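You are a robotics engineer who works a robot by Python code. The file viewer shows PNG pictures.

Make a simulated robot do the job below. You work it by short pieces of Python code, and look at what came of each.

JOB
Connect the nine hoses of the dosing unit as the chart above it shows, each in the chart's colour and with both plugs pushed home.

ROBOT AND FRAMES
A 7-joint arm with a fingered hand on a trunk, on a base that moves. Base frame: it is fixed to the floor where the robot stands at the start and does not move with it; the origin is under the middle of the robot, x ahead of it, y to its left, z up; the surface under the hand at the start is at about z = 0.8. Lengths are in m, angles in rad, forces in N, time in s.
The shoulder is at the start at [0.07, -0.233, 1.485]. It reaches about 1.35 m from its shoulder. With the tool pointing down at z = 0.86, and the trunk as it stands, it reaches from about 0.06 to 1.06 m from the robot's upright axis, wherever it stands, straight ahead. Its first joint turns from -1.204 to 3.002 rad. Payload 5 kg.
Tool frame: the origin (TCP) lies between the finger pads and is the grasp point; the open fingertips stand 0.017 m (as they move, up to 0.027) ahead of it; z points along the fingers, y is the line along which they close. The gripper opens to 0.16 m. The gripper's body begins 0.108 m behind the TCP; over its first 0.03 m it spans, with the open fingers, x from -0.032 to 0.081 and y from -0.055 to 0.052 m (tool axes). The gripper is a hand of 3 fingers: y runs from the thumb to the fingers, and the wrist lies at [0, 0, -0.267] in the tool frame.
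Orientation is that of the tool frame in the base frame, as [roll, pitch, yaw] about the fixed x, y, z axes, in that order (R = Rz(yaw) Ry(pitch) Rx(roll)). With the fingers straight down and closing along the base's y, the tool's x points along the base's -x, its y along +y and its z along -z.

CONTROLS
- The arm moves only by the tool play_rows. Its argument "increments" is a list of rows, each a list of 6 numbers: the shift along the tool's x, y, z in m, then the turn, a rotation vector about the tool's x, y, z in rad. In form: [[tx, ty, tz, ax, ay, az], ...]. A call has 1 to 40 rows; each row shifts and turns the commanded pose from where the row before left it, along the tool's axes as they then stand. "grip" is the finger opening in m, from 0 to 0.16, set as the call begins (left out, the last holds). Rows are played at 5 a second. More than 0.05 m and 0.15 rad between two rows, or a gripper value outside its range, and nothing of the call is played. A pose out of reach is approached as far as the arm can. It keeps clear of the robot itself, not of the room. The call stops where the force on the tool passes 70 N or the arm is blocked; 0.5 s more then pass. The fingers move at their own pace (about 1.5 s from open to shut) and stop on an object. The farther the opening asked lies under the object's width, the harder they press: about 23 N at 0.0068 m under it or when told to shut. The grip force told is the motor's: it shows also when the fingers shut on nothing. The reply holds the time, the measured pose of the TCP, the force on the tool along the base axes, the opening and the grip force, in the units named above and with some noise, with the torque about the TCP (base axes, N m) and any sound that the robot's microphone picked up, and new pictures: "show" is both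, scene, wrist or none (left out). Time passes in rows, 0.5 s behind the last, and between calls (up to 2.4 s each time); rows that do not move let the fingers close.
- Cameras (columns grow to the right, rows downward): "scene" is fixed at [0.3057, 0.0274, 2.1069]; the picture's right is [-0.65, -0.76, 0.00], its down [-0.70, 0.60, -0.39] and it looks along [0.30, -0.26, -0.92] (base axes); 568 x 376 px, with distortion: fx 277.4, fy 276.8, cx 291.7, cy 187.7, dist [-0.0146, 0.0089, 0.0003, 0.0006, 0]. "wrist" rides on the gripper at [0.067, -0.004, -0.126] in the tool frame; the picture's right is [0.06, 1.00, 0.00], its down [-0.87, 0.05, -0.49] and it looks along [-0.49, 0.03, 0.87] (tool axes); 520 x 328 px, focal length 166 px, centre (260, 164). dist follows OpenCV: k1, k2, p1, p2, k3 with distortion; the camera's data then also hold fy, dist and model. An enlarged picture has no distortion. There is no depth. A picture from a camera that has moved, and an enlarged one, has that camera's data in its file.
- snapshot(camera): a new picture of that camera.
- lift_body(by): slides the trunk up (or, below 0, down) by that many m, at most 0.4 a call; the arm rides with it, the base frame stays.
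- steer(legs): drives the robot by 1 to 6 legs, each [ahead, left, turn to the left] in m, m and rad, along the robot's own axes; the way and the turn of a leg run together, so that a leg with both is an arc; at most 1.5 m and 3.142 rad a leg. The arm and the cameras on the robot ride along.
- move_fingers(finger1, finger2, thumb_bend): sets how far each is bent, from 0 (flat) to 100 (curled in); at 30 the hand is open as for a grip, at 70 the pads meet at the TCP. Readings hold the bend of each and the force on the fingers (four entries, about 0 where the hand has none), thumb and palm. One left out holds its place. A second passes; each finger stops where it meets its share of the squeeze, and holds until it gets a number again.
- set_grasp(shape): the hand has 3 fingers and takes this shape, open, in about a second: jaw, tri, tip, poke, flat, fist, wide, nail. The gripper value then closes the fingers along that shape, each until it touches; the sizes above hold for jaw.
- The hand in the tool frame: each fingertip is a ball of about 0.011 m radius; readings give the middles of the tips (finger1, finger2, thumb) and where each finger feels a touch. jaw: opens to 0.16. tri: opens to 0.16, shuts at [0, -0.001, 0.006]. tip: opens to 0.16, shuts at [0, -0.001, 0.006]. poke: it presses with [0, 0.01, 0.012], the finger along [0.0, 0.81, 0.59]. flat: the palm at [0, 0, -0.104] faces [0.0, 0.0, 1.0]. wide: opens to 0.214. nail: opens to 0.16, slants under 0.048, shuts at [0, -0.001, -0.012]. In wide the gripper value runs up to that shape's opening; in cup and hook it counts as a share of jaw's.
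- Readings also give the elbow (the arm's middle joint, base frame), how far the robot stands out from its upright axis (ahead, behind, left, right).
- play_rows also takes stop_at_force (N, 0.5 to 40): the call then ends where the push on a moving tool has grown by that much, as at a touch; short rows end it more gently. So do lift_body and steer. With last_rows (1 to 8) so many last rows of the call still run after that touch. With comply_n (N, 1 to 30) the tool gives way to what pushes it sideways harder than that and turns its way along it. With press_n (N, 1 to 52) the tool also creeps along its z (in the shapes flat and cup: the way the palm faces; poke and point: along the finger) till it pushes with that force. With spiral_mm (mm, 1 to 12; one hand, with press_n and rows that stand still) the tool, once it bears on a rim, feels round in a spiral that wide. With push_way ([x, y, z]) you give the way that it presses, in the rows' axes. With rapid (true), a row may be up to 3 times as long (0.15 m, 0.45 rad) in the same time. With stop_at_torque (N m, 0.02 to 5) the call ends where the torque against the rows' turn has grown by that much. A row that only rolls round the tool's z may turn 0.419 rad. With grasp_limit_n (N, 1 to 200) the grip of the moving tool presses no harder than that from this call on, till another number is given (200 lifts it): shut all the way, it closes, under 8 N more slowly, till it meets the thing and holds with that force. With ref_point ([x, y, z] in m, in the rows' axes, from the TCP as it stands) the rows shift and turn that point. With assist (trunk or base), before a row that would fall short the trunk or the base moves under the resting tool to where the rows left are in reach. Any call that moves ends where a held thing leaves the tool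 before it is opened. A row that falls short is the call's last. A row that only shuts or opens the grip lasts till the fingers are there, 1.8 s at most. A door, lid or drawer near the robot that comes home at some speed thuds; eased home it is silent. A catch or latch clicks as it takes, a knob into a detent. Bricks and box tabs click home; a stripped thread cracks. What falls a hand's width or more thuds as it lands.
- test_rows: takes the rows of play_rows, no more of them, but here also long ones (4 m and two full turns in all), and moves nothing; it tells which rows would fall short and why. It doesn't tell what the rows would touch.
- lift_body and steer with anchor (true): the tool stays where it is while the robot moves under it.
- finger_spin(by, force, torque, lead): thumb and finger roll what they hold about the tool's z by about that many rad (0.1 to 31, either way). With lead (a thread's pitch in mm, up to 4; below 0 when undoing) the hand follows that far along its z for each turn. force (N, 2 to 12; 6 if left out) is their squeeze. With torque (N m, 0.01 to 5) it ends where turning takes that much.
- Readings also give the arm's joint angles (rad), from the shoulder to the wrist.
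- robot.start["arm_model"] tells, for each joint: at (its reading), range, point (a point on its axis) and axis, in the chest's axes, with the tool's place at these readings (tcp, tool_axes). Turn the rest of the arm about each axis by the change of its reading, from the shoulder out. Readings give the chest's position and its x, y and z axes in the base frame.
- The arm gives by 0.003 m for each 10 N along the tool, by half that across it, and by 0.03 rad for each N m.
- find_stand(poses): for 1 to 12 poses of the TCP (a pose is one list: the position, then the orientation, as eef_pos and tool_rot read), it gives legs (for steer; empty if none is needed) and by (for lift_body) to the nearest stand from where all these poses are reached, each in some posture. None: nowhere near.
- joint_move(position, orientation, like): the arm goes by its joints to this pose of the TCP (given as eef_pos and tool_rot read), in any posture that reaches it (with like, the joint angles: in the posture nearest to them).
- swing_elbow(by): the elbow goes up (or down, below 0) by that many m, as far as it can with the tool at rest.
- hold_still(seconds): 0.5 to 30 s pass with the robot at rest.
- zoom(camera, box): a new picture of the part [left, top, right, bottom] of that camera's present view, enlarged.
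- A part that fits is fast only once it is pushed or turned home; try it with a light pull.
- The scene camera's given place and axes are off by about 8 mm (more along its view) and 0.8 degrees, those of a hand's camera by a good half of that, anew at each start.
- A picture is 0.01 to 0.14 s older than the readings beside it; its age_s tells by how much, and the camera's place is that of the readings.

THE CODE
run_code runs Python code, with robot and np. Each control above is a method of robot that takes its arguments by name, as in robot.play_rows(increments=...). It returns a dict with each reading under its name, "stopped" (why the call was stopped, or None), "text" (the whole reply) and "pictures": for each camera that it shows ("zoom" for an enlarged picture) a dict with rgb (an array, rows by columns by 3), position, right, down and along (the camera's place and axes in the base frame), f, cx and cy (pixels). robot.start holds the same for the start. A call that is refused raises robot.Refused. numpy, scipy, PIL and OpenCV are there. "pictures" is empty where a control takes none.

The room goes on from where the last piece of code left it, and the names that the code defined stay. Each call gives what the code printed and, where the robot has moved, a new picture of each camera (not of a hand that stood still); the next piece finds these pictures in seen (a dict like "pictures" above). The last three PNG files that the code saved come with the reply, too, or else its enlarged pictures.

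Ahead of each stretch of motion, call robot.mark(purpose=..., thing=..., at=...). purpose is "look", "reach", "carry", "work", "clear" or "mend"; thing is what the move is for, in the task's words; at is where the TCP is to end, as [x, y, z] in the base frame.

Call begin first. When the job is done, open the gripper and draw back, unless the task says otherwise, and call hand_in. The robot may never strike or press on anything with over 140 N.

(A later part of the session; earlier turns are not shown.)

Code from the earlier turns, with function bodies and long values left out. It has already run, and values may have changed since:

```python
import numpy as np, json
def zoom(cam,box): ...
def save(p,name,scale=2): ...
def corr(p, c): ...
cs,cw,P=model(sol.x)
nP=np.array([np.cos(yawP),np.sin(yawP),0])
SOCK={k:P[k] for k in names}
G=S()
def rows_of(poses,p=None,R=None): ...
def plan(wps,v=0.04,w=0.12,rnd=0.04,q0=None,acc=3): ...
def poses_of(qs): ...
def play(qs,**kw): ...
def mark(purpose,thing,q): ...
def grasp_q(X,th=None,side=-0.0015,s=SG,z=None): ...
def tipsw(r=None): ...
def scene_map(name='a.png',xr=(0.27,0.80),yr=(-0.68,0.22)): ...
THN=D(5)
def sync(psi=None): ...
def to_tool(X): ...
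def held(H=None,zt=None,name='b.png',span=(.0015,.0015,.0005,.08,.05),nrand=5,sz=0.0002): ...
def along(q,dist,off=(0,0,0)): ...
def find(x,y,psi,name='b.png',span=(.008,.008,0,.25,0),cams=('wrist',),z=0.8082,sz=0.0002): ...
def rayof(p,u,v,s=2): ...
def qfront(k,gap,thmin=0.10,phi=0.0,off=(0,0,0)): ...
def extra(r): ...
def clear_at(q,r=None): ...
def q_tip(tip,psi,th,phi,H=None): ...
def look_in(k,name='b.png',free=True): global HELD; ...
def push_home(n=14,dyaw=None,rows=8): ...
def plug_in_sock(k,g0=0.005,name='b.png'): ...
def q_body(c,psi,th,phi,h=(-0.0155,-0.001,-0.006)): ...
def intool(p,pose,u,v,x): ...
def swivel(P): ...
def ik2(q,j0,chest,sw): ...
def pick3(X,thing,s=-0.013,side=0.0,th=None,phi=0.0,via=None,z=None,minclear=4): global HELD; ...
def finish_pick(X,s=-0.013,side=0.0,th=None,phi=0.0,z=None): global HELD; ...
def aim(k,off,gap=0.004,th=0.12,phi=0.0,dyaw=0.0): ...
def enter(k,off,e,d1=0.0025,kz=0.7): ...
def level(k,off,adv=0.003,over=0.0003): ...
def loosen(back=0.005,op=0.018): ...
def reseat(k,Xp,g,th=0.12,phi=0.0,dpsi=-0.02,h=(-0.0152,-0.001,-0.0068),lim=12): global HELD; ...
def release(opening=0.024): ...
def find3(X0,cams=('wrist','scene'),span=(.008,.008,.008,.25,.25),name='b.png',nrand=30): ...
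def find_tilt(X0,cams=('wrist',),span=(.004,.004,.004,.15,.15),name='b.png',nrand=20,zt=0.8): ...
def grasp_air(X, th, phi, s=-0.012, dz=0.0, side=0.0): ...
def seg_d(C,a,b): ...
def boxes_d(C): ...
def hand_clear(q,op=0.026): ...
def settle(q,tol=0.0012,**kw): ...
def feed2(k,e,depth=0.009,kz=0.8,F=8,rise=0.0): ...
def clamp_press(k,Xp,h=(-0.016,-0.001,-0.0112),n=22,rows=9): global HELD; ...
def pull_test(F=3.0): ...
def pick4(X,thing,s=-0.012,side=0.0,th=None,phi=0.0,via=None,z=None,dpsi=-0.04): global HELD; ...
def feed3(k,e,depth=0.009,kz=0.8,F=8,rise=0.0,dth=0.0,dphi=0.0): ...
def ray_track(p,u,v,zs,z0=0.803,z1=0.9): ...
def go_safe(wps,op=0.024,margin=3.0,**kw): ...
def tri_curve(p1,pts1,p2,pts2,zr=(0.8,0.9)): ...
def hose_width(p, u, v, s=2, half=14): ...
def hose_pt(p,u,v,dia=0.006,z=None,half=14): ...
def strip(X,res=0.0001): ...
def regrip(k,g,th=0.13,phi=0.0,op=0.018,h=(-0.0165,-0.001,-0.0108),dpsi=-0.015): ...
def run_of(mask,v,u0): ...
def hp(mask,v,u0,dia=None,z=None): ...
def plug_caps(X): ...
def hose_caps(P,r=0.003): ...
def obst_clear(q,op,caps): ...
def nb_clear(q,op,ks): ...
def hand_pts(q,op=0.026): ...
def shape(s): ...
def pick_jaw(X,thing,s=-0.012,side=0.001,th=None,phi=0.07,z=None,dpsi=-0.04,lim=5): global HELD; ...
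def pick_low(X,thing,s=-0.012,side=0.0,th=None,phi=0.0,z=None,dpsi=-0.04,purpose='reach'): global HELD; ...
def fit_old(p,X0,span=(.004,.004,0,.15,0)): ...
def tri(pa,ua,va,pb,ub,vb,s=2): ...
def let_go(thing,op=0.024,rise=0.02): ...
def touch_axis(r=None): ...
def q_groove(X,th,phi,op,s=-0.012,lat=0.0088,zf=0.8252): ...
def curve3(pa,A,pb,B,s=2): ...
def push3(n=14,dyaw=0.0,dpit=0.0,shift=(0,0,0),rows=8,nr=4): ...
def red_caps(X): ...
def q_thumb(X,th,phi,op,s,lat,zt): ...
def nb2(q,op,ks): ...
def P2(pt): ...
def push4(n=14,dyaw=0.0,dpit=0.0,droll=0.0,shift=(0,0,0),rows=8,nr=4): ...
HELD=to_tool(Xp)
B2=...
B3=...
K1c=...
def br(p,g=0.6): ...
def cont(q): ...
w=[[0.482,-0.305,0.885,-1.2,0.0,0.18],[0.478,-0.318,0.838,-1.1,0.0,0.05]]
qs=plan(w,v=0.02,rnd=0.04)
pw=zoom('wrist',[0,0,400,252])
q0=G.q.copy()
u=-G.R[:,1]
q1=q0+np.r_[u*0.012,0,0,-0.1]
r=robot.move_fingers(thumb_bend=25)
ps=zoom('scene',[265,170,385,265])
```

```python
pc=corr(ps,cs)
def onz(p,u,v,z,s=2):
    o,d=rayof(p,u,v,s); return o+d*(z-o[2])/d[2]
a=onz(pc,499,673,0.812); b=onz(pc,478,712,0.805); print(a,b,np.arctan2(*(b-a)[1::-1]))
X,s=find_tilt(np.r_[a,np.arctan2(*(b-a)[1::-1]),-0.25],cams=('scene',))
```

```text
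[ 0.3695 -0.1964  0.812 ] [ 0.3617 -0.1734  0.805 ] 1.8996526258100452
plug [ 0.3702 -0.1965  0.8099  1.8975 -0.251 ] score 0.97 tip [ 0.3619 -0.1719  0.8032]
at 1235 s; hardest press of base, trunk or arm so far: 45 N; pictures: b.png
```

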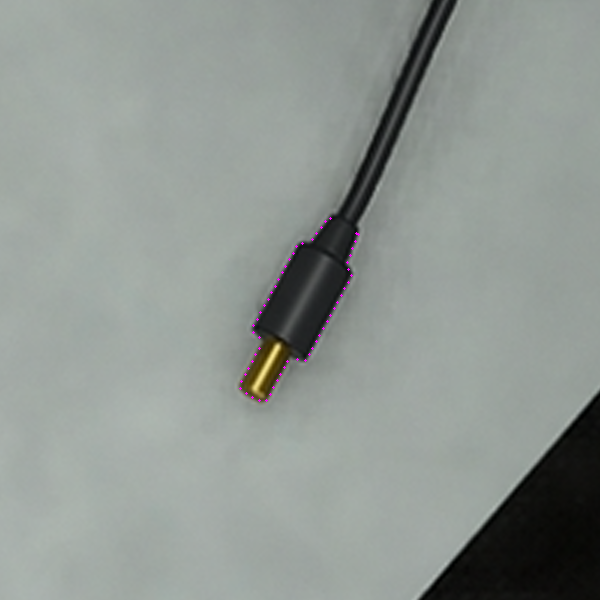

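```python
sync(); q0=G.q.copy(); u=-G.R[:,1]
gq=grasp_q(X,th=0.0001,side=0,s=-0.012,z=0.85)
w=[q0+np.r_[u*0.003+[0,0,0.075],0,0,0],[0.41,-0.25,0.915,0.4,0,0],[gq[0],gq[1],0.885,1.7,0.0,0],gq]
qs=plan(w,v=0.03,w=0.135,rnd=0.02); i=int(np.argmax(qs[:,2]>0.90))+1; print(len(qs),i,qs[:i+1].round(3))
t=robot.test_rows(increments=rows_of(poses_of(qs)))['text']; print(t[:200])
if 'short' not in t:
    mark('clear','free end of the black hose',qs[i-1]); r=play(qs[:i]); extra(r)
    mark('reach','black hose plug for M2O',gq); r=play(qs[i:],grip=0.026); extra(r); tipsw(); print(r['shape'])
```

```text
27 4 [[ 0.469 -0.324  0.847 -1.105  0.    -0.045]
 [ 0.468 -0.324  0.867 -1.105  0.    -0.045]
 [ 0.467 -0.325  0.896 -1.103  0.    -0.045]
 [ 0.462 -0.319  0.91  -0.981  0.    -0.041]
 [ 0.457 -0.312  0.913 -0.85   0.    -0.037]]
every row is in reach
fingertips at the last pose, as now bent (base frame): [[0.329, -0.24, 0.831], [0.319, -0.212, 0.831], [0.441, -0.186, 0.829]]
t 1236.2 pos [0.4606, -0.3186, 0.8969] F [0.2, 0.1, 0.4] open 0.1364 ff 0.1 stop None j [1.421, 1.065, -1.957, 1.684, -1.101, -0.14, 1.576]
   pinch [ 0.461  -0.3183  0.9089 -0.9757  0.002  -0.0376] off mm [-1.1  0.4 -1.3] rot mrad [ 0.6 -4.2  5.6]
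t 1241.3 pos [0.3744, -0.209, 0.8363] F [0.2, -0.1, 1.0] open 0.0817 ff 23.3 stop None j [1.41, 1.002, -2.131, 1.897, -0.927, -0.295, -1.082]
   pinch [ 0.3744 -0.209   0.8483  1.9016  0.001   0.0006] off mm [ 0.4 -1.1 -1.7] rot mrad [0.7 0.9 4.1]
  F [0.2, -0.1, 1.0] forces [0.1, 0.1, 0.1] ff 23.3 tips [[0.0151, 0.0134, -0.0152], [-0.0144, 0.013, -0.0161], [0.0001, -0.0525, 0.0086]] 
  world [[0.3666, -0.2276, 0.8515], [0.3574, -0.1996, 0.8524], [0.4241, -0.192, 0.8277]] touch [] t 1241.3
nail
at 1242 s; hardest press of base, trunk or arm so far: 45 N; pictures: scene, wrist
```

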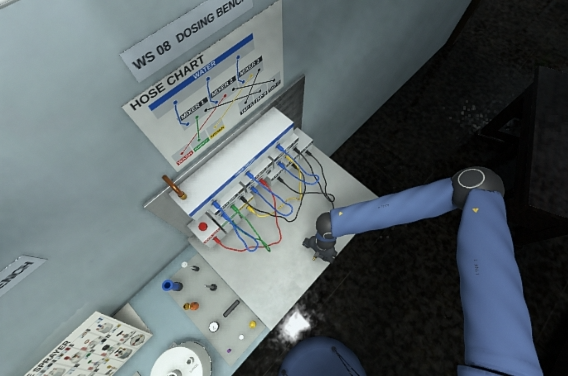

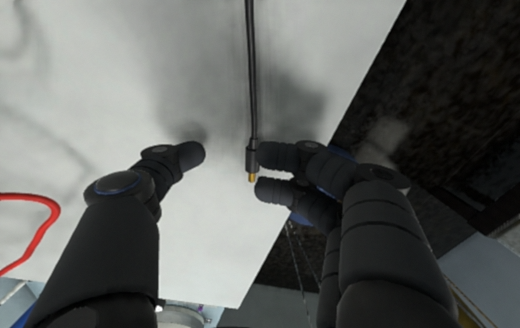

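```python
print(G.last['text'])
ps=zoom('scene',[285,215,355,275]); save(br(ps,0.6),'a.png',scale=2)
pw=robot.snapshot(camera='wrist'); print(pw['text']); save(br(pw['pictures']['wrist'],0.6),'b.png',scale=2)
```

```text
time: 1241.3
eef_pos: [0.3744, -0.209, 0.8363]
tool_rot: [3.141, 0.001, -1.24]
wrist_force: [0.2, -0.1, 1.0]
moment: [-0.01, 0.01, 0.0]
opening: 0.0817
finger_force: 23.3
shape: nail
bend: [75.0, 74.0, 34.0]
finger forces: [0.1, 0.1, 0.0, 0.1, 0.1, 0.0]
fingertips: [[0.0151, 0.0134, -0.0152], [-0.0144, 0.013, -0.0161], [0.0001, -0.0525, 0.0086]]
joint angles: [1.41, 1.002, -2.131, 1.897, -0.927, -0.295, -1.082]
elbow: [0.1862, -0.492, 1.4528]
joints allow a turn about the tool's z of: [4.189, -1.92]
trunk travel left (down, up): [-0.919, 0.021]
robot x, y, heading: [-0.2045, 0.1974, -0.005]
stands out: [0.675, 0.28, 0.28, 0.794]
chest position: [-0.1953, 0.1894, 1.526]
chest axes: [[1.0, -0.006, -0.0038], [0.006, 1.0, 0.0053], [0.0037, -0.0053, 1.0]]
hardest press of base, trunk or arm so far: 45 N
taken
at 1245 s; hardest press of base, trunk or arm so far: 45 N; pictures: a.png, b.png
```

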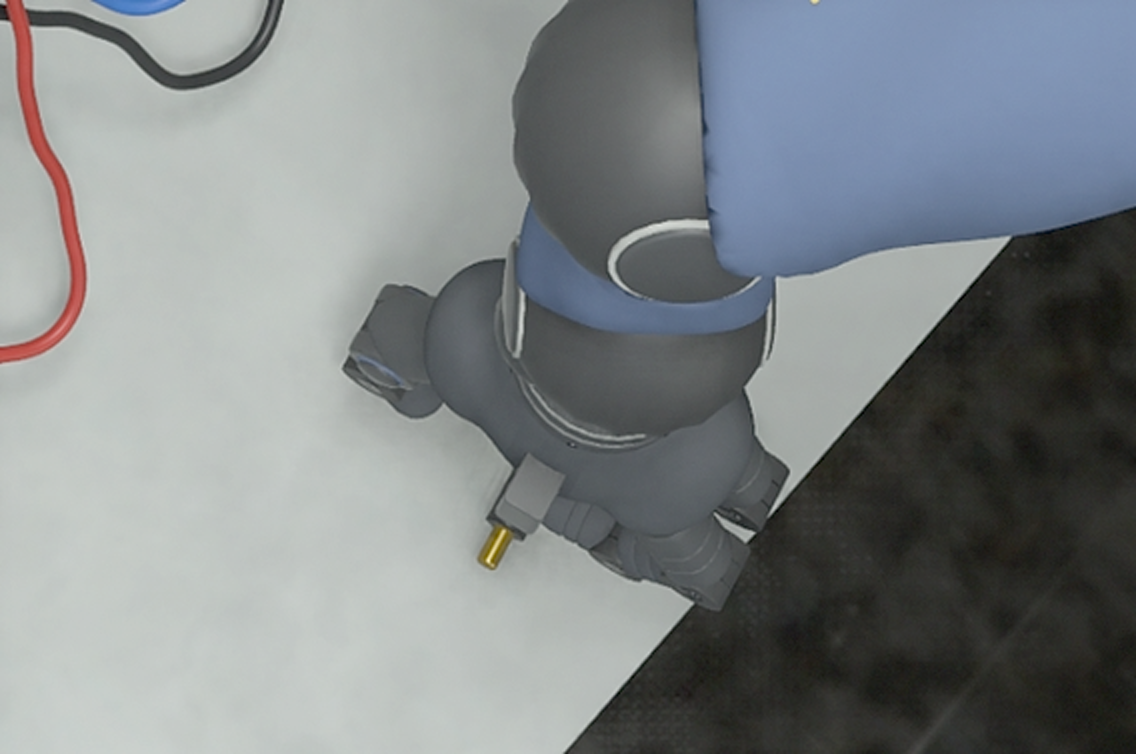

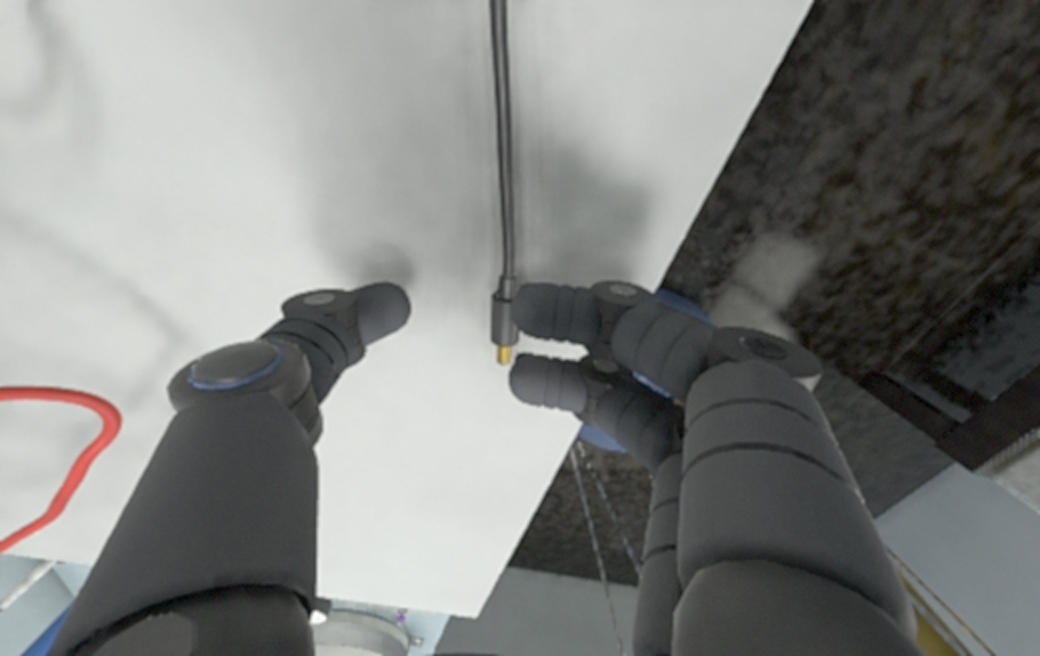

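```python
mark('mend','thumb that did not follow',G.q)
r=robot.set_grasp(shape='nail'); G.last=r; extra(r); tipsw(); print(r['bend'],r['opening'])
r=robot.play_rows(increments=[[0]*6],grip=0.026); G.last=r; extra(r); tipsw(); print(r['bend'],r['opening'])
```

```text
F [-0.4, -0.7, -0.5] forces [0.0, 0.0, 0.0] ff 0.1 tips [[0.014, 0.0891, 0.0056], [-0.0147, 0.0891, 0.0074], [-0.0001, -0.0903, 0.0053]] 
  world [[0.2948, -0.2509, 0.8311], [0.2855, -0.2237, 0.8294], [0.46, -0.1795, 0.8312]] touch [] t 1246.1
[31.0, 31.0, 31.0] 0.1579
  F [0.2, 0.2, 0.5] forces [0.0, 0.0, 0.0] ff 0.1 tips [[0.015, 0.0226, -0.0124], [-0.015, 0.022, -0.0122], [-0.0001, -0.0248, -0.0141]] 
  world [[0.3581, -0.2303, 0.849], [0.3489, -0.2017, 0.8488], [0.3981, -0.2007, 0.8507]] touch [] t 1249.0
[70.0, 70.0, 54.0] 0.0268
at 1249 s; hardest press of base, trunk or arm so far: 45 N; pictures: scene, wrist
```

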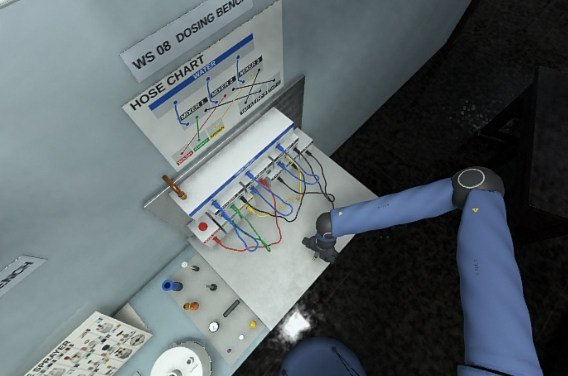

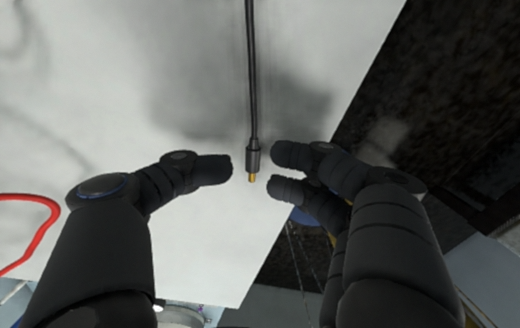

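```python
Xs=X.copy()
X,s=find_tilt(Xs,cams=('wrist',),name='b.png')
X2,s=find_tilt(Xs+[0,0,0.002,0,-0.1],cams=('wrist',),name='c.png')
print(to_tool(X))
```

```text
plug [ 0.3718 -0.1956  0.8048  1.8913 -0.0502] score 0.82 tip [ 0.3634 -0.1702  0.8035]
plug [ 0.372  -0.1963  0.8062  1.8902 -0.1076] score 0.84 tip [ 0.3637 -0.1711  0.8034]
(array([-0.016 , -0.0007,  0.0334]), array([-0.9987, -0.0065,  0.0512]))
at 1249 s; hardest press of base, trunk or arm so far: 45 N; pictures: b.png, c.png
```

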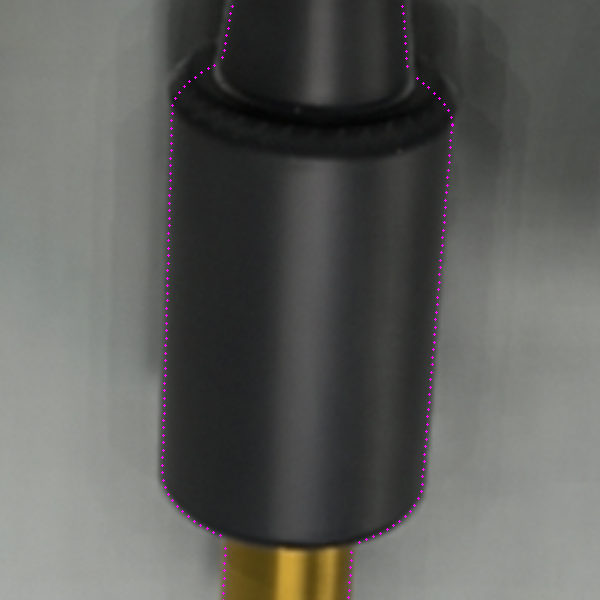

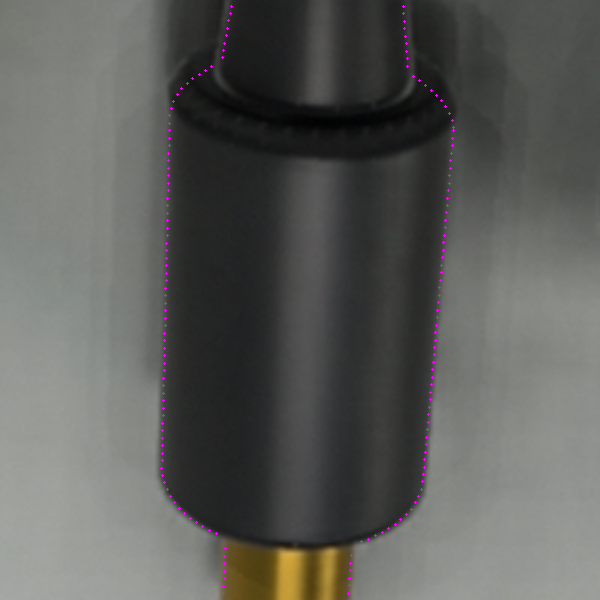

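```python
X,s=find(0.372,-0.197,1.89,span=(.004,.004,0,.1,.1),z=0.8088,sz=0.0005)
print(THN, X)
```

```text
plug [ 0.3726 -0.1981  0.8085  1.8926  0.0325] score 0.92
0.08726646259971647 [ 0.3726 -0.1981  0.8085  1.8926  0.0325]
at 1249 s; hardest press of base, trunk or arm so far: 45 N; pictures: b.png
```

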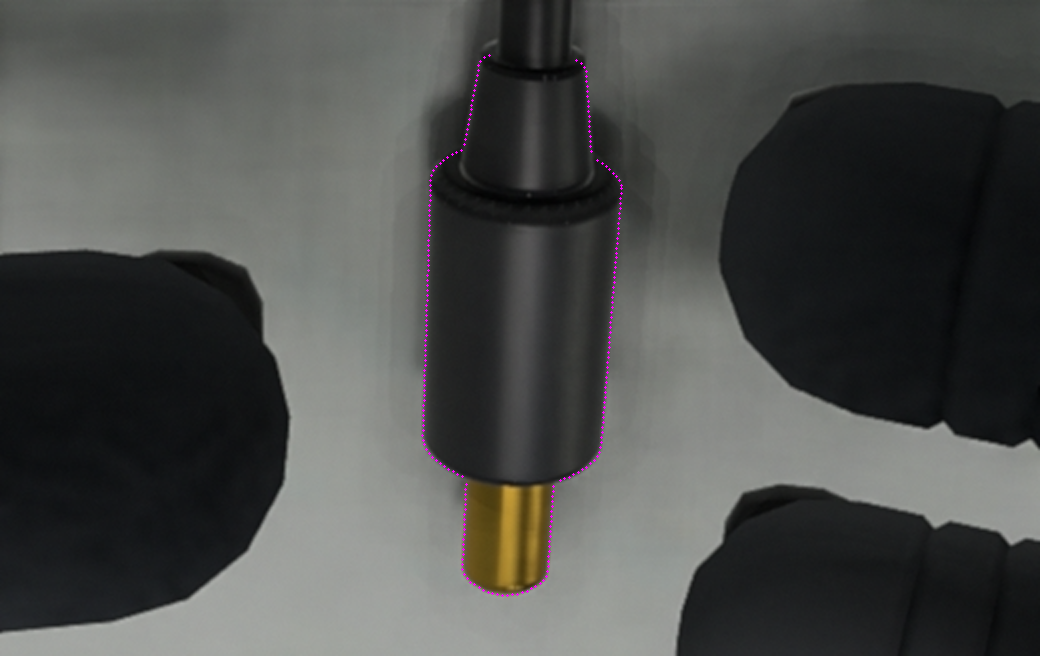

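```python
k='M2O'; X[4]=0; X[2]=0.8082
H,sc=pick_low(X,'black hose plug for M2O',s=-0.012,th=0.12,phi=0.0)
```

```text
t 1250.6 pos [0.3731, -0.2075, 0.8137] F [0.2, -0.6, 0.7] open 0.0251 ff 0.1 stop None j [1.358, 1.025, -2.108, 1.831, -0.84, -0.178, -1.138]
   pinch [ 0.3735 -0.2089  0.8256  1.8585  0.119  -0.0006] off mm [-2.9  0.6 -1.4] rot mrad [-0.8 -0.8  5.9]
t 1252.1 pos [0.3755, -0.2061, 0.8008] F [-0.2, 0.0, 1.5] open 0.0255 ff 0.0 stop stopped in row 5: the force on the tool changed by as much as was asked; the commanded pose now lies on the row's line, as far along as the tool got j [1.335, 1.011, -2.103, 1.808, -0.827, -0.178, -1.136]
   pinch [ 0.3759 -0.2075  0.8127  1.8488  0.119   0.0016] off mm [0. 0. 0.] rot mrad [0. 0. 0.]
before closing [-9.   3.6 -4.4]
  F [-1.2, -0.2, 2.1] forces [1.2, 0.4, 0.4] ff 0.1 tips [[0.0153, 0.0157, -0.0117], [-0.0149, 0.0159, -0.0112], [0.0, -0.0187, -0.0122]] 
  world [[0.3674, -0.2273, 0.8108], [0.3589, -0.1985, 0.8139], [0.3963, -0.2034, 0.8131]] touch [[0.3755, -0.2307, 0.8009], [0.368, -0.1964, 0.8095], [0.3855, -0.2057, 0.8104]] t 1252.8
held [ 0.3754 -0.1947  0.8081  1.9027  0.0168] score 0.75 in tool mm [-13.3  -1.3  -4.3] [-0.994  0.052  0.1  ]
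at 1254 s; hardest press of base, trunk or arm so far: 45 N; pictures: scene, wrist, b.png
```

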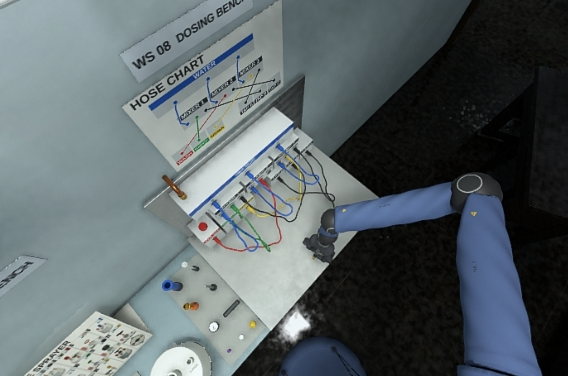

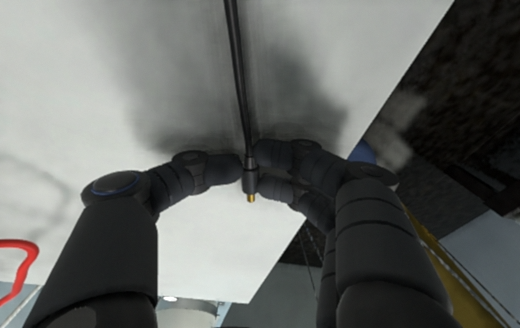

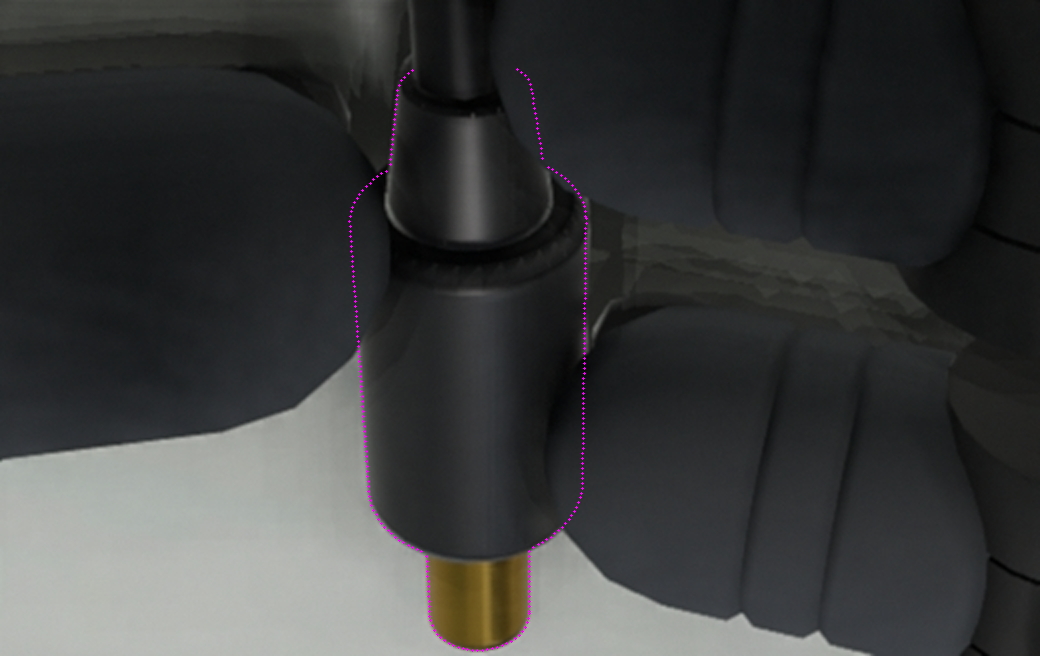

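```python
sync(); q0=G.q.copy()
mark('carry','black hose plug to M2O',qfront(k,0.018,0.14,0.12))
r=play(np.array([q0+[0,0,0.001,0,0,0],q0+[0,0,0.005,0,0,0],q0+[0,0,0.012,0,0,0],q0+[0,0,0.016,0,0,0]]),grip=0.0,grasp_limit_n=13); extra(r); tipsw(); print(r['opening'],r['bend'])
HELD,sc=held(HELD,span=(.003,.003,.002,.15,.15),nrand=10,sz=0.001)
scene_map('a.png');
```

```text
t 1254.9 pos [0.377, -0.2073, 0.8165] F [0.0, 0.2, 0.9] open 0.0052 ff 8.8 stop None j [1.354, 1.026, -2.094, 1.827, -0.85, -0.175, -1.131]
   pinch [ 0.3774 -0.2087  0.8284  1.8465  0.119  -0.0006] off mm [-0.7 -0.  -1.8] rot mrad [ 2.  -0.9 -4.1]
  F [0.0, 0.2, 0.9] forces [3.1, 4.5, 9.4] ff 8.8 tips [[0.0146, 0.0104, -0.0108], [-0.0145, 0.0141, -0.0109], [0.0001, -0.0164, -0.0128]] 
  world [[0.3713, -0.2253, 0.8255], [0.3599, -0.1985, 0.829], [0.3932, -0.2044, 0.8292]] touch [[0.377, -0.2195, 0.8245], [0.3668, -0.1953, 0.8256], [0.3848, -0.206, 0.8257]] t 1254.9
0.0052 [74.0, 73.0, 59.0]
held [ 0.3757 -0.1947  0.8237  1.8611  0.0142] score 0.88 in tool mm [-13.5  -1.1  -4.1] [-0.995  0.009  0.104]
at 1255 s; hardest press of base, trunk or arm so far: 45 N; pictures: scene, wrist, b.png, a.png
```

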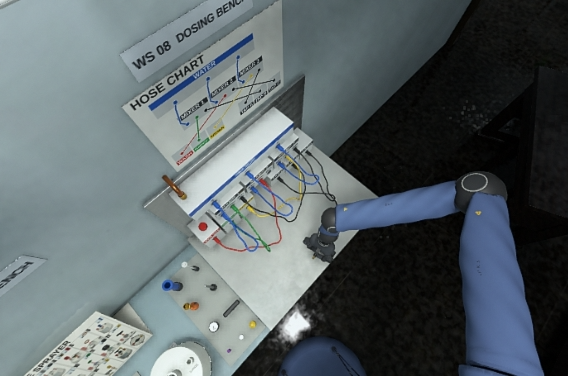

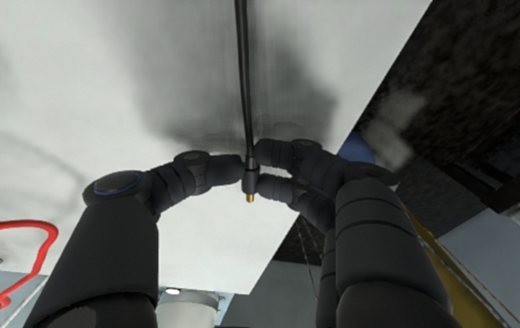

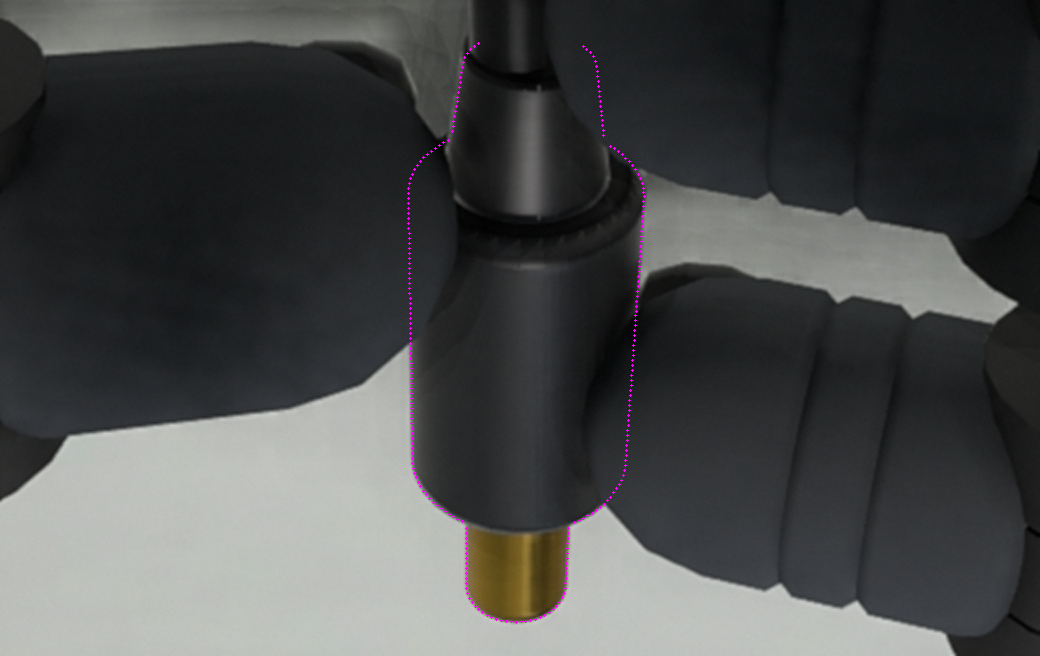

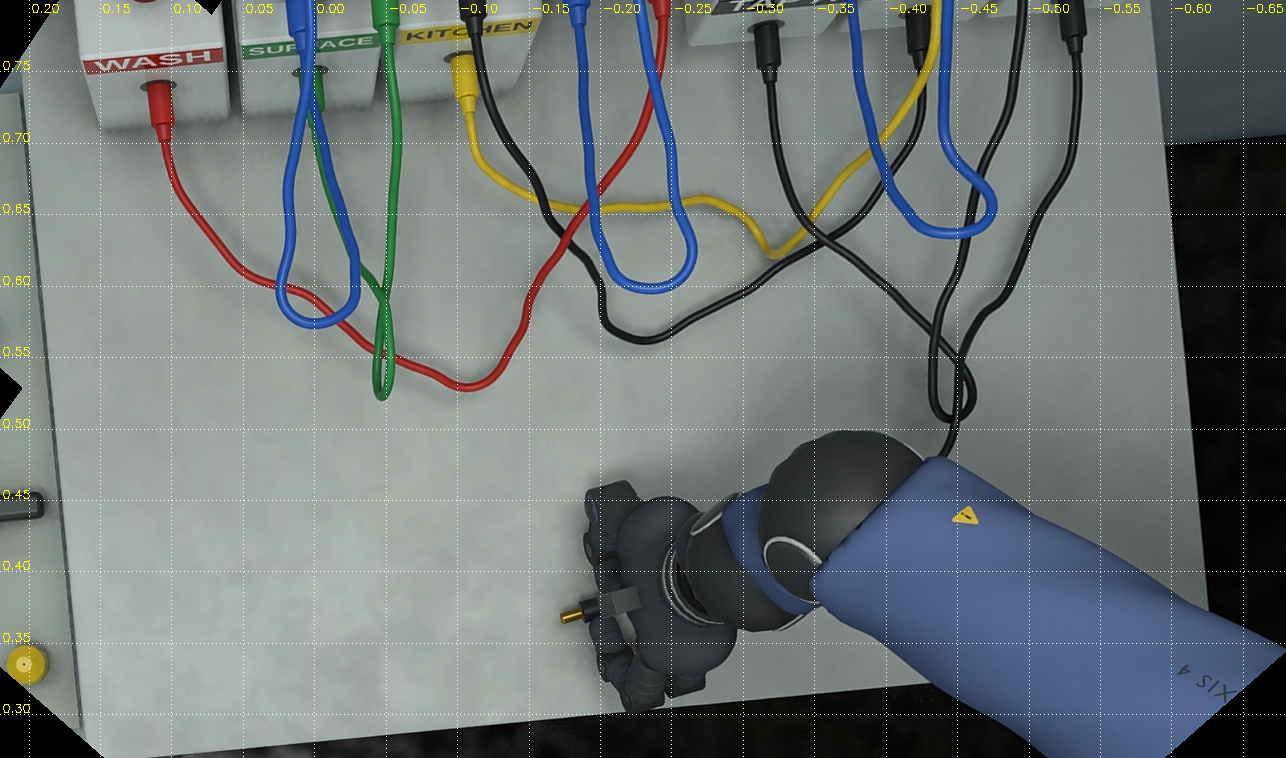

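```python
sync(); qf=qfront(k,0.018,0.145,0.12); print(qf.round(4))
w=[[0.385,-0.215,0.92,1.65,0.12,0],[0.46,-0.25,1.02,1.1,0.12,0],[0.555,-0.262,1.04,0.7,0.12,0.0],[0.625,-0.252,1.035,0.38,0.13,0.06],along(qf,-0.015),qf]
qs=plan(w,v=0.03,w=0.11,rnd=0.05)
for q in qs: print(q.round(3),[round(1000*obst_clear(q,0.006,hose_caps(c))[0]) for c in (B2,B3,K1c)],min({**hand_clear(q,0.006),**clear_at(q)}.items(),key=lambda t:t[1]))
for ph in (0.06,0.12,0.18):
    q=qfront(k,0.004,0.145,ph); print(ph,q.round(3),nb2(q,0.006,['M2C','M3H','W3','W2']),clear_at(q),hand_clear(q,0.006))
```

```text
[ 0.688  -0.2498  1.0321  0.091   0.1453  0.12  ]
[ 0.379 -0.209  0.84   1.83   0.118  0.   ] [118, 172, 127] ('table', 26.3)
[ 0.381 -0.211  0.859  1.787  0.119  0.   ] [114, 172, 130] ('table', 45.5)
[ 0.383 -0.213  0.888  1.72   0.119  0.   ] [105, 168, 136] ('table', 74.3)
[ 0.39  -0.217  0.915  1.634  0.12   0.   ] [98, 158, 142] ('table', 102.0)
[ 0.402 -0.223  0.941  1.529  0.12   0.   ] [92, 146, 149] ('table', 127.2)
[ 0.416 -0.229  0.961  1.423  0.12   0.   ] [83, 132, 146] ('table', 147.9)
[ 0.43  -0.236  0.981  1.317  0.12   0.   ] [79, 109, 139] ('table', 167.3)
[ 0.446 -0.243  0.998  1.211  0.12   0.   ] [76, 88, 134] ('table', 185.0)
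[ 0.464 -0.248  1.013  1.104  0.12   0.   ] [71, 68, 130] ('plug M3H', 184.6)
[ 0.485 -0.253  1.023  0.998  0.12   0.   ] [68, 51, 127] ('plug M3H', 168.6)
[ 0.509 -0.256  1.03   0.892  0.12   0.   ] [51, 37, 122] ('plug M3H', 150.8)
[ 0.534 -0.259  1.035  0.786  0.12   0.003] [29, 29, 118] ('plug M3H', 132.8)
[ 0.559 -0.259  1.037  0.68   0.122  0.01 ] [9, 21, 113] ('plug M3H', 115.8)
[ 0.582 -0.258  1.038  0.575  0.124  0.024] [4, 13, 108] ('plug W3', 98.3)
[ 0.605 -0.255  1.036  0.47   0.127  0.043] [14, 12, 103] ('plug W3', 78.8)
[ 0.626 -0.253  1.035  0.366  0.131  0.063] [26, 9, 98] ('plug W3', 61.6)
[ 0.644 -0.252  1.034  0.263  0.136  0.084] [37, 3, 94] ('plug W3', 46.3)
[ 0.662 -0.251  1.033  0.159  0.142  0.106] [44, -3, 89] ('plug M2C', 27.6)
[ 0.678 -0.251  1.032  0.093  0.145  0.12 ] [50, -6, 87] ('plug M2C', 14.0)
[ 0.688 -0.25   1.032  0.091  0.145  0.12 ] [50, -7, 86] ('plug M2C', 8.8)
0.06 [ 0.702 -0.248  1.032  0.088  0.145  0.06 ] [2.3, 10.3, 6.6, 52.9] {'j5': np.float64(122.9), 'fore': np.float64(144.5), 'l56': np.float64(75.0), 'j6': np.float64(39.1), 'l7': np.float64(28.2)} {'unit': 18.8, 'table': 219.4, 'rods': 426.6, 'plug M2C': 3.0}
0.12 [ 0.702 -0.249  1.032  0.091  0.145  0.12 ] [4.8, 8.5, 1.4, 60.1] {'j5': np.float64(122.6), 'fore': np.float64(145.0), 'l56': np.float64(74.7), 'j6': np.float64(38.4), 'l7': np.float64(28.3)} {'unit': 18.8, 'table': 218.8, 'rods': 430.8, 'plug W3': -0.8}
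0.18 [ 0.702 -0.249  1.032  0.094  0.146  0.18 ] [7.2, 6.4, -2.1, 65.6] {'j5': np.float64(121.6), 'fore': np.float64(144.7), 'l56': np.float64(73.4), 'j6': np.float64(36.9), 'l7': np.float64(28.3)} {'unit': 18.9, 'table': 217.9, 'rods': 435.1, 'plug W3': -5.1}
at 1255 s; hardest press of base, trunk or arm so far: 45 N; pictures: none, as the robot has not moved
```

```python
for th in (0.13,0.17,0.21):
  for ph in (0.04,0.08,0.12):
    for dps in (0.0,-0.04):
      q=q_tip(SOCK[k]+nP*0.008,0.088+dps,th,ph); print(th,ph,dps,q[:3].round(4),nb2(q,0.006,['M2C','M3H','W3']),round(1000*obst_clear(q,0.006,hose_caps(B3))[0]),'unit',hand_clear(q,0.006)['unit'],'l7',float(clear_at(q)['l7']))
```

```text
0.13 0.04 0.0 [ 0.7139 -0.2469  1.0327] [0.6, 7.2, -0.1] -1 unit 6.7 l7 13.8
0.13 0.04 -0.04 [ 0.7138 -0.2452  1.0327] [0.1, 9.2, 2.4] 2 unit 5.1 l7 14.0
0.13 0.08 0.0 [ 0.7139 -0.2471  1.0328] [2.3, 6.2, -5.1] -7 unit 6.7 l7 13.7
0.13 0.08 -0.04 [ 0.7139 -0.2454  1.0328] [1.8, 7.8, -2.4] -4 unit 5.1 l7 14.2
0.13 0.12 0.0 [ 0.714  -0.2473  1.0328] [4.0, 4.6, -9.6] -13 unit 6.7 l7 13.8
0.13 0.12 -0.04 [ 0.7139 -0.2457  1.0328] [3.5, 6.0, -6.9] -10 unit 5.2 l7 14.5
0.17 0.04 0.0 [ 0.7137 -0.2468  1.0311] [-0.3, 6.8, 3.1] 0 unit 7.0 l7 20.3
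0.17 0.04 -0.04 [ 0.7137 -0.2452  1.0311] [-0.9, 8.5, 5.8] 3 unit 5.7 l7 20.4
0.17 0.08 0.0 [ 0.7138 -0.247   1.0311] [1.4, 5.3, -1.2] -6 unit 7.0 l7 20.3
0.17 0.08 -0.04 [ 0.7137 -0.2453  1.0311] [0.8, 6.8, 1.5] -3 unit 5.8 l7 20.7
0.17 0.12 0.0 [ 0.7138 -0.2471  1.0311] [3.0, 3.6, -5.0] -12 unit 7.0 l7 20.3
0.17 0.12 -0.04 [ 0.7137 -0.2455  1.0311] [2.5, 5.2, -2.2] -9 unit 5.8 l7 21.0
0.21 0.04 0.0 [ 0.7136 -0.2468  1.0294] [-1.3, 5.9, 7.1] 1 unit 7.2 l7 26.8
0.21 0.04 -0.04 [ 0.7135 -0.2451  1.0294] [-1.9, 7.5, 9.8] 4 unit 6.3 l7 26.9
0.21 0.08 0.0 [ 0.7136 -0.2469  1.0295] [0.4, 4.3, 3.3] -5 unit 7.2 l7 26.9
0.21 0.08 -0.04 [ 0.7135 -0.2452  1.0295] [-0.3, 6.0, 6.1] -2 unit 6.3 l7 27.3
0.21 0.12 0.0 [ 0.7136 -0.2469  1.0295] [2.0, 2.7, 0.1] -11 unit 7.2 l7 26.8
0.21 0.12 -0.04 [ 0.7135 -0.2453  1.0295] [1.4, 4.5, 2.9] -8 unit 6.4 l7 27.5
at 1255 s; hardest press of base, trunk or arm so far: 45 N; pictures: none, as the robot has not moved
```

```python
sync(); qf=qfront(k,0.018,0.15,0.09)
w=[[0.385,-0.215,0.92,1.65,0.12,0],[0.46,-0.25,1.02,1.1,0.12,0],[0.555,-0.265,1.04,0.7,0.12,0.0],[0.625,-0.252,1.035,0.38,0.13,0.04],along(qf,-0.015),qf]
mark('carry','black hose plug to M2O',qf)
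r=go_safe(w,op=0.006,v=0.028,w=0.10,rnd=0.05); tipsw(); print(r['opening'])
G.last=robot.play_rows(increments=[[0]*6])
OFF,e,inl=look_in(k)
```

```text
least room plug M2C 7.6 at row 20 of 21
t 1259.9 pos [0.6888, -0.2495, 1.0187] F [-0.7, 0.2, 0.3] open 0.0039 ff 5.2 stop None j [1.504, 0.873, -1.787, 1.386, -1.117, 0.016, 0.435]
   pinch [ 0.687  -0.2507  1.0305  0.0879  0.1586  0.0895] off mm [-0.9 -1.1 -1.4] rot mrad [ 0.2 -8.4 -3.1]
  F [-0.7, 0.2, 0.3] forces [3.0, 5.0, 10.0] ff 5.2 tips [[0.0146, 0.0104, -0.0108], [-0.0145, 0.0141, -0.0109], [0.0001, -0.0164, -0.0128]] 
  world [[0.6719, -0.2413, 1.028], [0.7002, -0.2356, 1.033], [0.6882, -0.2671, 1.0298]] touch [[0.6771, -0.2479, 1.0249], [0.7021, -0.2438, 1.0298], [0.6883, -0.258, 1.0266]] t 1259.9
0.0039
held [ 0.6997 -0.2502  1.0255  0.082   0.0886] score 0.95 in tool mm [-13.   -1.3  -3.8] [-0.998  0.     0.069]
tip rel socket mm: in -21.0 left -1.4 up 0.6 | yaw -0.013 pitch 0.089
socket seen: left 0.4 up 0.2  r 12.1 inl 1.00
  tip rel SEEN socket: in -21.0 left -1.8 up 0.4
at 1268 s; hardest press of base, trunk or arm so far: 45 N; pictures: scene, wrist, b.png
```

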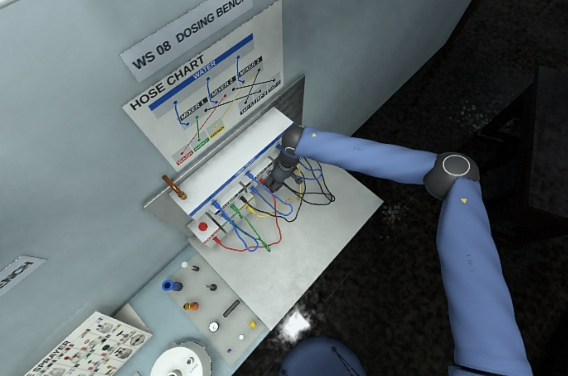

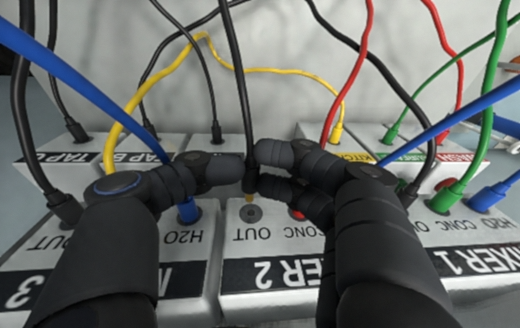

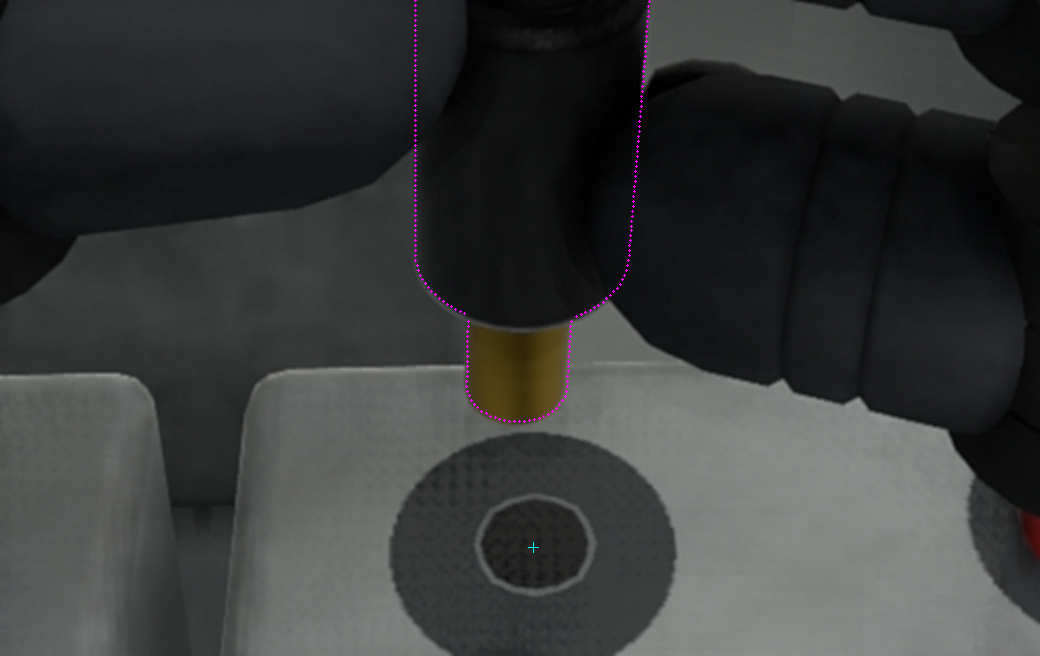

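```python
mark('work','black hose plug into M2O',along(qf,0.027))
OFF,e,inl=aim(k,OFF+[0,0,0.0005],0.005,0.13,0.085,dyaw=-0.015); tipsw()
```

```text
aim [ 0.7015 -0.2474  1.0329  0.0853  0.13    0.085 ] plug pitch 0.061 {'j5': np.float64(117.7), 'fore': np.float64(132.3), 'l56': np.float64(68.2), 'j6': np.float64(26.7), 'l7': np.float64(6.2)}
t 1270.7 pos [0.7046, -0.2466, 1.021] F [-1.4, 1.2, -0.2] open 0.0039 ff 4.9 stop None j [1.508, 0.829, -1.791, 1.323, -1.145, 0.037, 0.424]
   pinch [ 0.7031 -0.2477  1.0329  0.079   0.1335  0.0848] off mm [ 1.7 -0.4 -0. ] rot mrad [ 0.1 -3.5 -6.7]
held [ 0.7141 -0.2482  1.0269  0.067   0.1019] score 0.95 in tool mm [-12.8  -1.3  -3.7] [-0.999 -0.006  0.031]
tip rel socket mm: in -6.5 left -1.1 up 2.2 | yaw -0.028 pitch 0.102
socket seen: left -0.1 up -0.0  r 12.2 inl 0.89
  tip rel SEEN socket: in -6.5 left -1.0 up 2.2
  F [-1.9, 1.2, -0.8] forces [1.7, 3.3, 6.6] ff 5.1 tips [[0.0156, 0.0093, -0.0098], [-0.0145, 0.0141, -0.0109], [0.0001, -0.0164, -0.0128]] 
  world [[0.6871, -0.2394, 1.0295], [0.7163, -0.2327, 1.0349], [0.7041, -0.2642, 1.0324]] touch [[0.6915, -0.2438, 1.0268], [0.7187, -0.2399, 1.0309], [0.7043, -0.255, 1.0292]] t 1271.3
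at 1279 s; hardest press of base, trunk or arm so far: 45 N; pictures: scene, wrist, b.png
```

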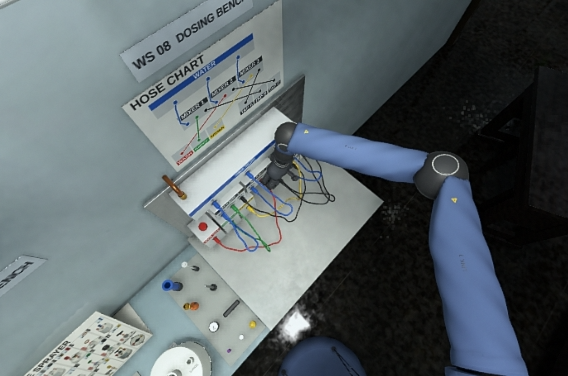

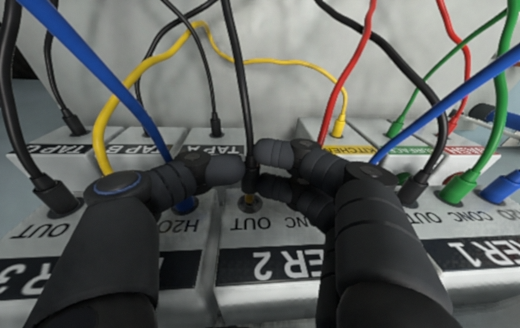

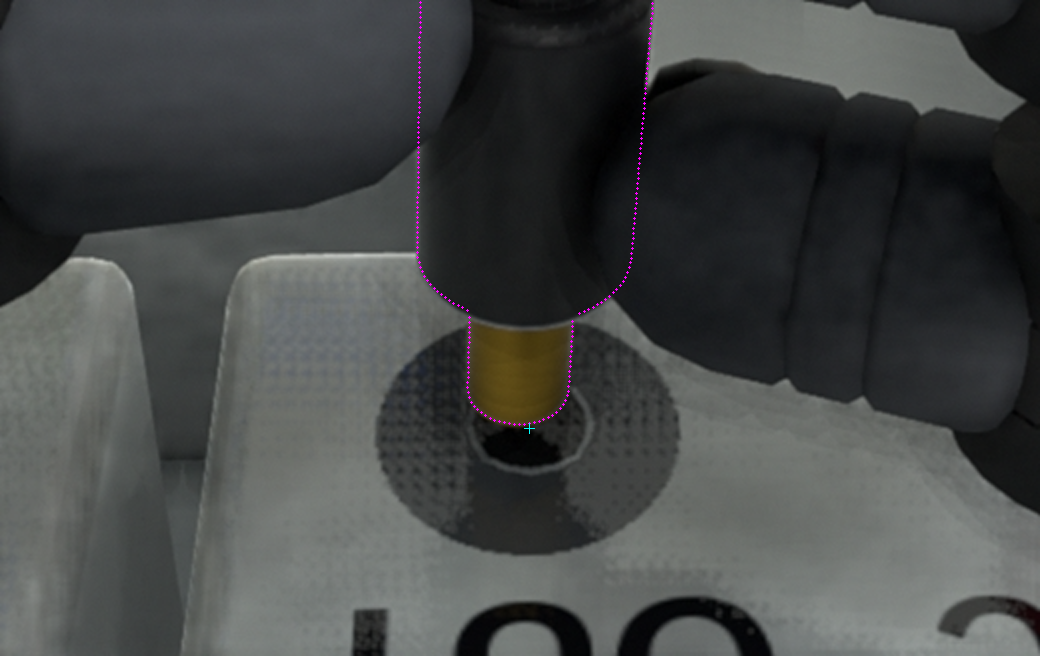

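```python
d=feed3(k,e,depth=0.008,kz=1.0,F=6,rise=0.001)
x,g=plug_in_sock(k,max(0.003,0.014-d))
```

```text
t 1284.3 pos [0.7122, -0.2456, 1.0193] F [-2.3, -0.3, 0.0] open 0.0034 ff 12.2 stop stopped in row 6: the force on the tool changed by as much as was asked; the commanded pose now lies on the row's line, as far along as the tool got j [1.503, 0.815, -1.787, 1.297, -1.14, 0.038, 0.417]
   pinch [ 0.7106 -0.2467  1.0311  0.0789  0.1395  0.0808] off mm [0. 0. 0.] rot mrad [0. 0. 0.]
  F [-2.3, -0.3, 0.0] forces [2.1, 7.8, 10.0] ff 12.2 tips [[0.0146, 0.0099, -0.0113], [-0.0145, 0.0141, -0.0109], [0.0, -0.0157, -0.0128]] 
  world [[0.6955, -0.2378, 1.0292], [0.724, -0.2316, 1.0332], [0.7117, -0.2624, 1.0307]] touch [[0.7001, -0.2446, 1.0247], [0.7267, -0.2388, 1.0287], [0.713, -0.2544, 1.0263]] t 1284.3
fed: tip in 3.5 left 0.8 up 0.6
M2O gap 9.2 mm yaw -0.015 pitch 0.095 score 0.93 in tool [-13.9  -1.3  -3.5] [-0.999  0.008  0.047]
at 1284 s; hardest press of base, trunk or arm so far: 45 N; pictures: scene, wrist, b.png
```

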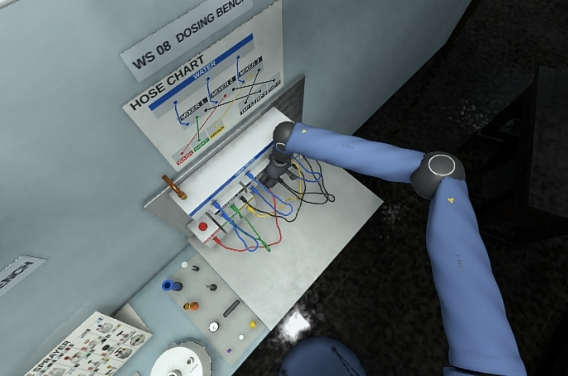

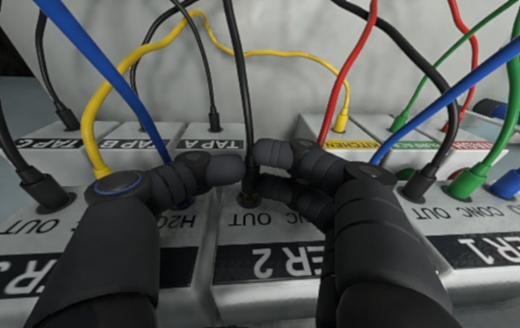

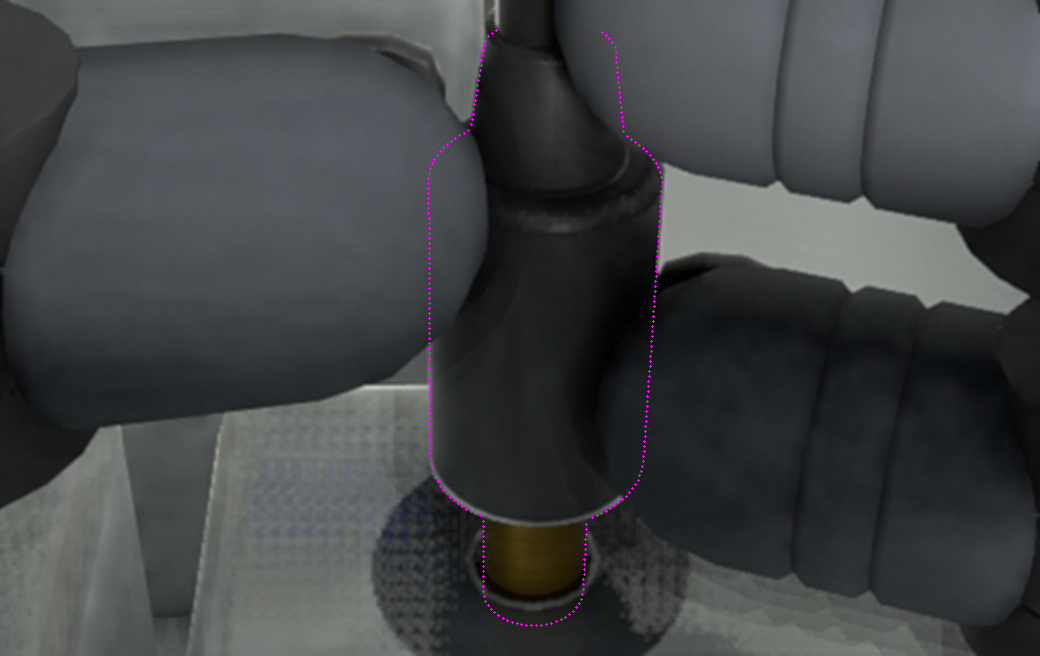

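```python
sync(); print(G.q.round(4),nb2(G.q,0.006,['M2C','M3H','W3']),hand_clear(G.q,0.006),clear_at(G.q),G.last['moment'],G.last['finger forces'])
ps=zoom('scene',[245,130,315,200]); save(br(ps,0.8),'a.png',scale=2)
```

```text
[ 0.7101 -0.2457  1.0317  0.0801  0.1408  0.0823] [0.8, 7.4, -0.5] {'unit': 10.2, 'table': 219.0, 'rods': 425.6, 'plug W3': -1.5} {'j5': np.float64(120.4), 'fore': np.float64(140.3), 'l56': np.float64(71.1), 'j6': np.float64(32.4), 'l7': np.float64(19.2)} [-0.06, -0.17, -0.05] [2.1, 7.8, 0.1, 0.0, 10.0, 0.0]
at 1284 s; hardest press of base, trunk or arm so far: 45 N; pictures: a.png
```

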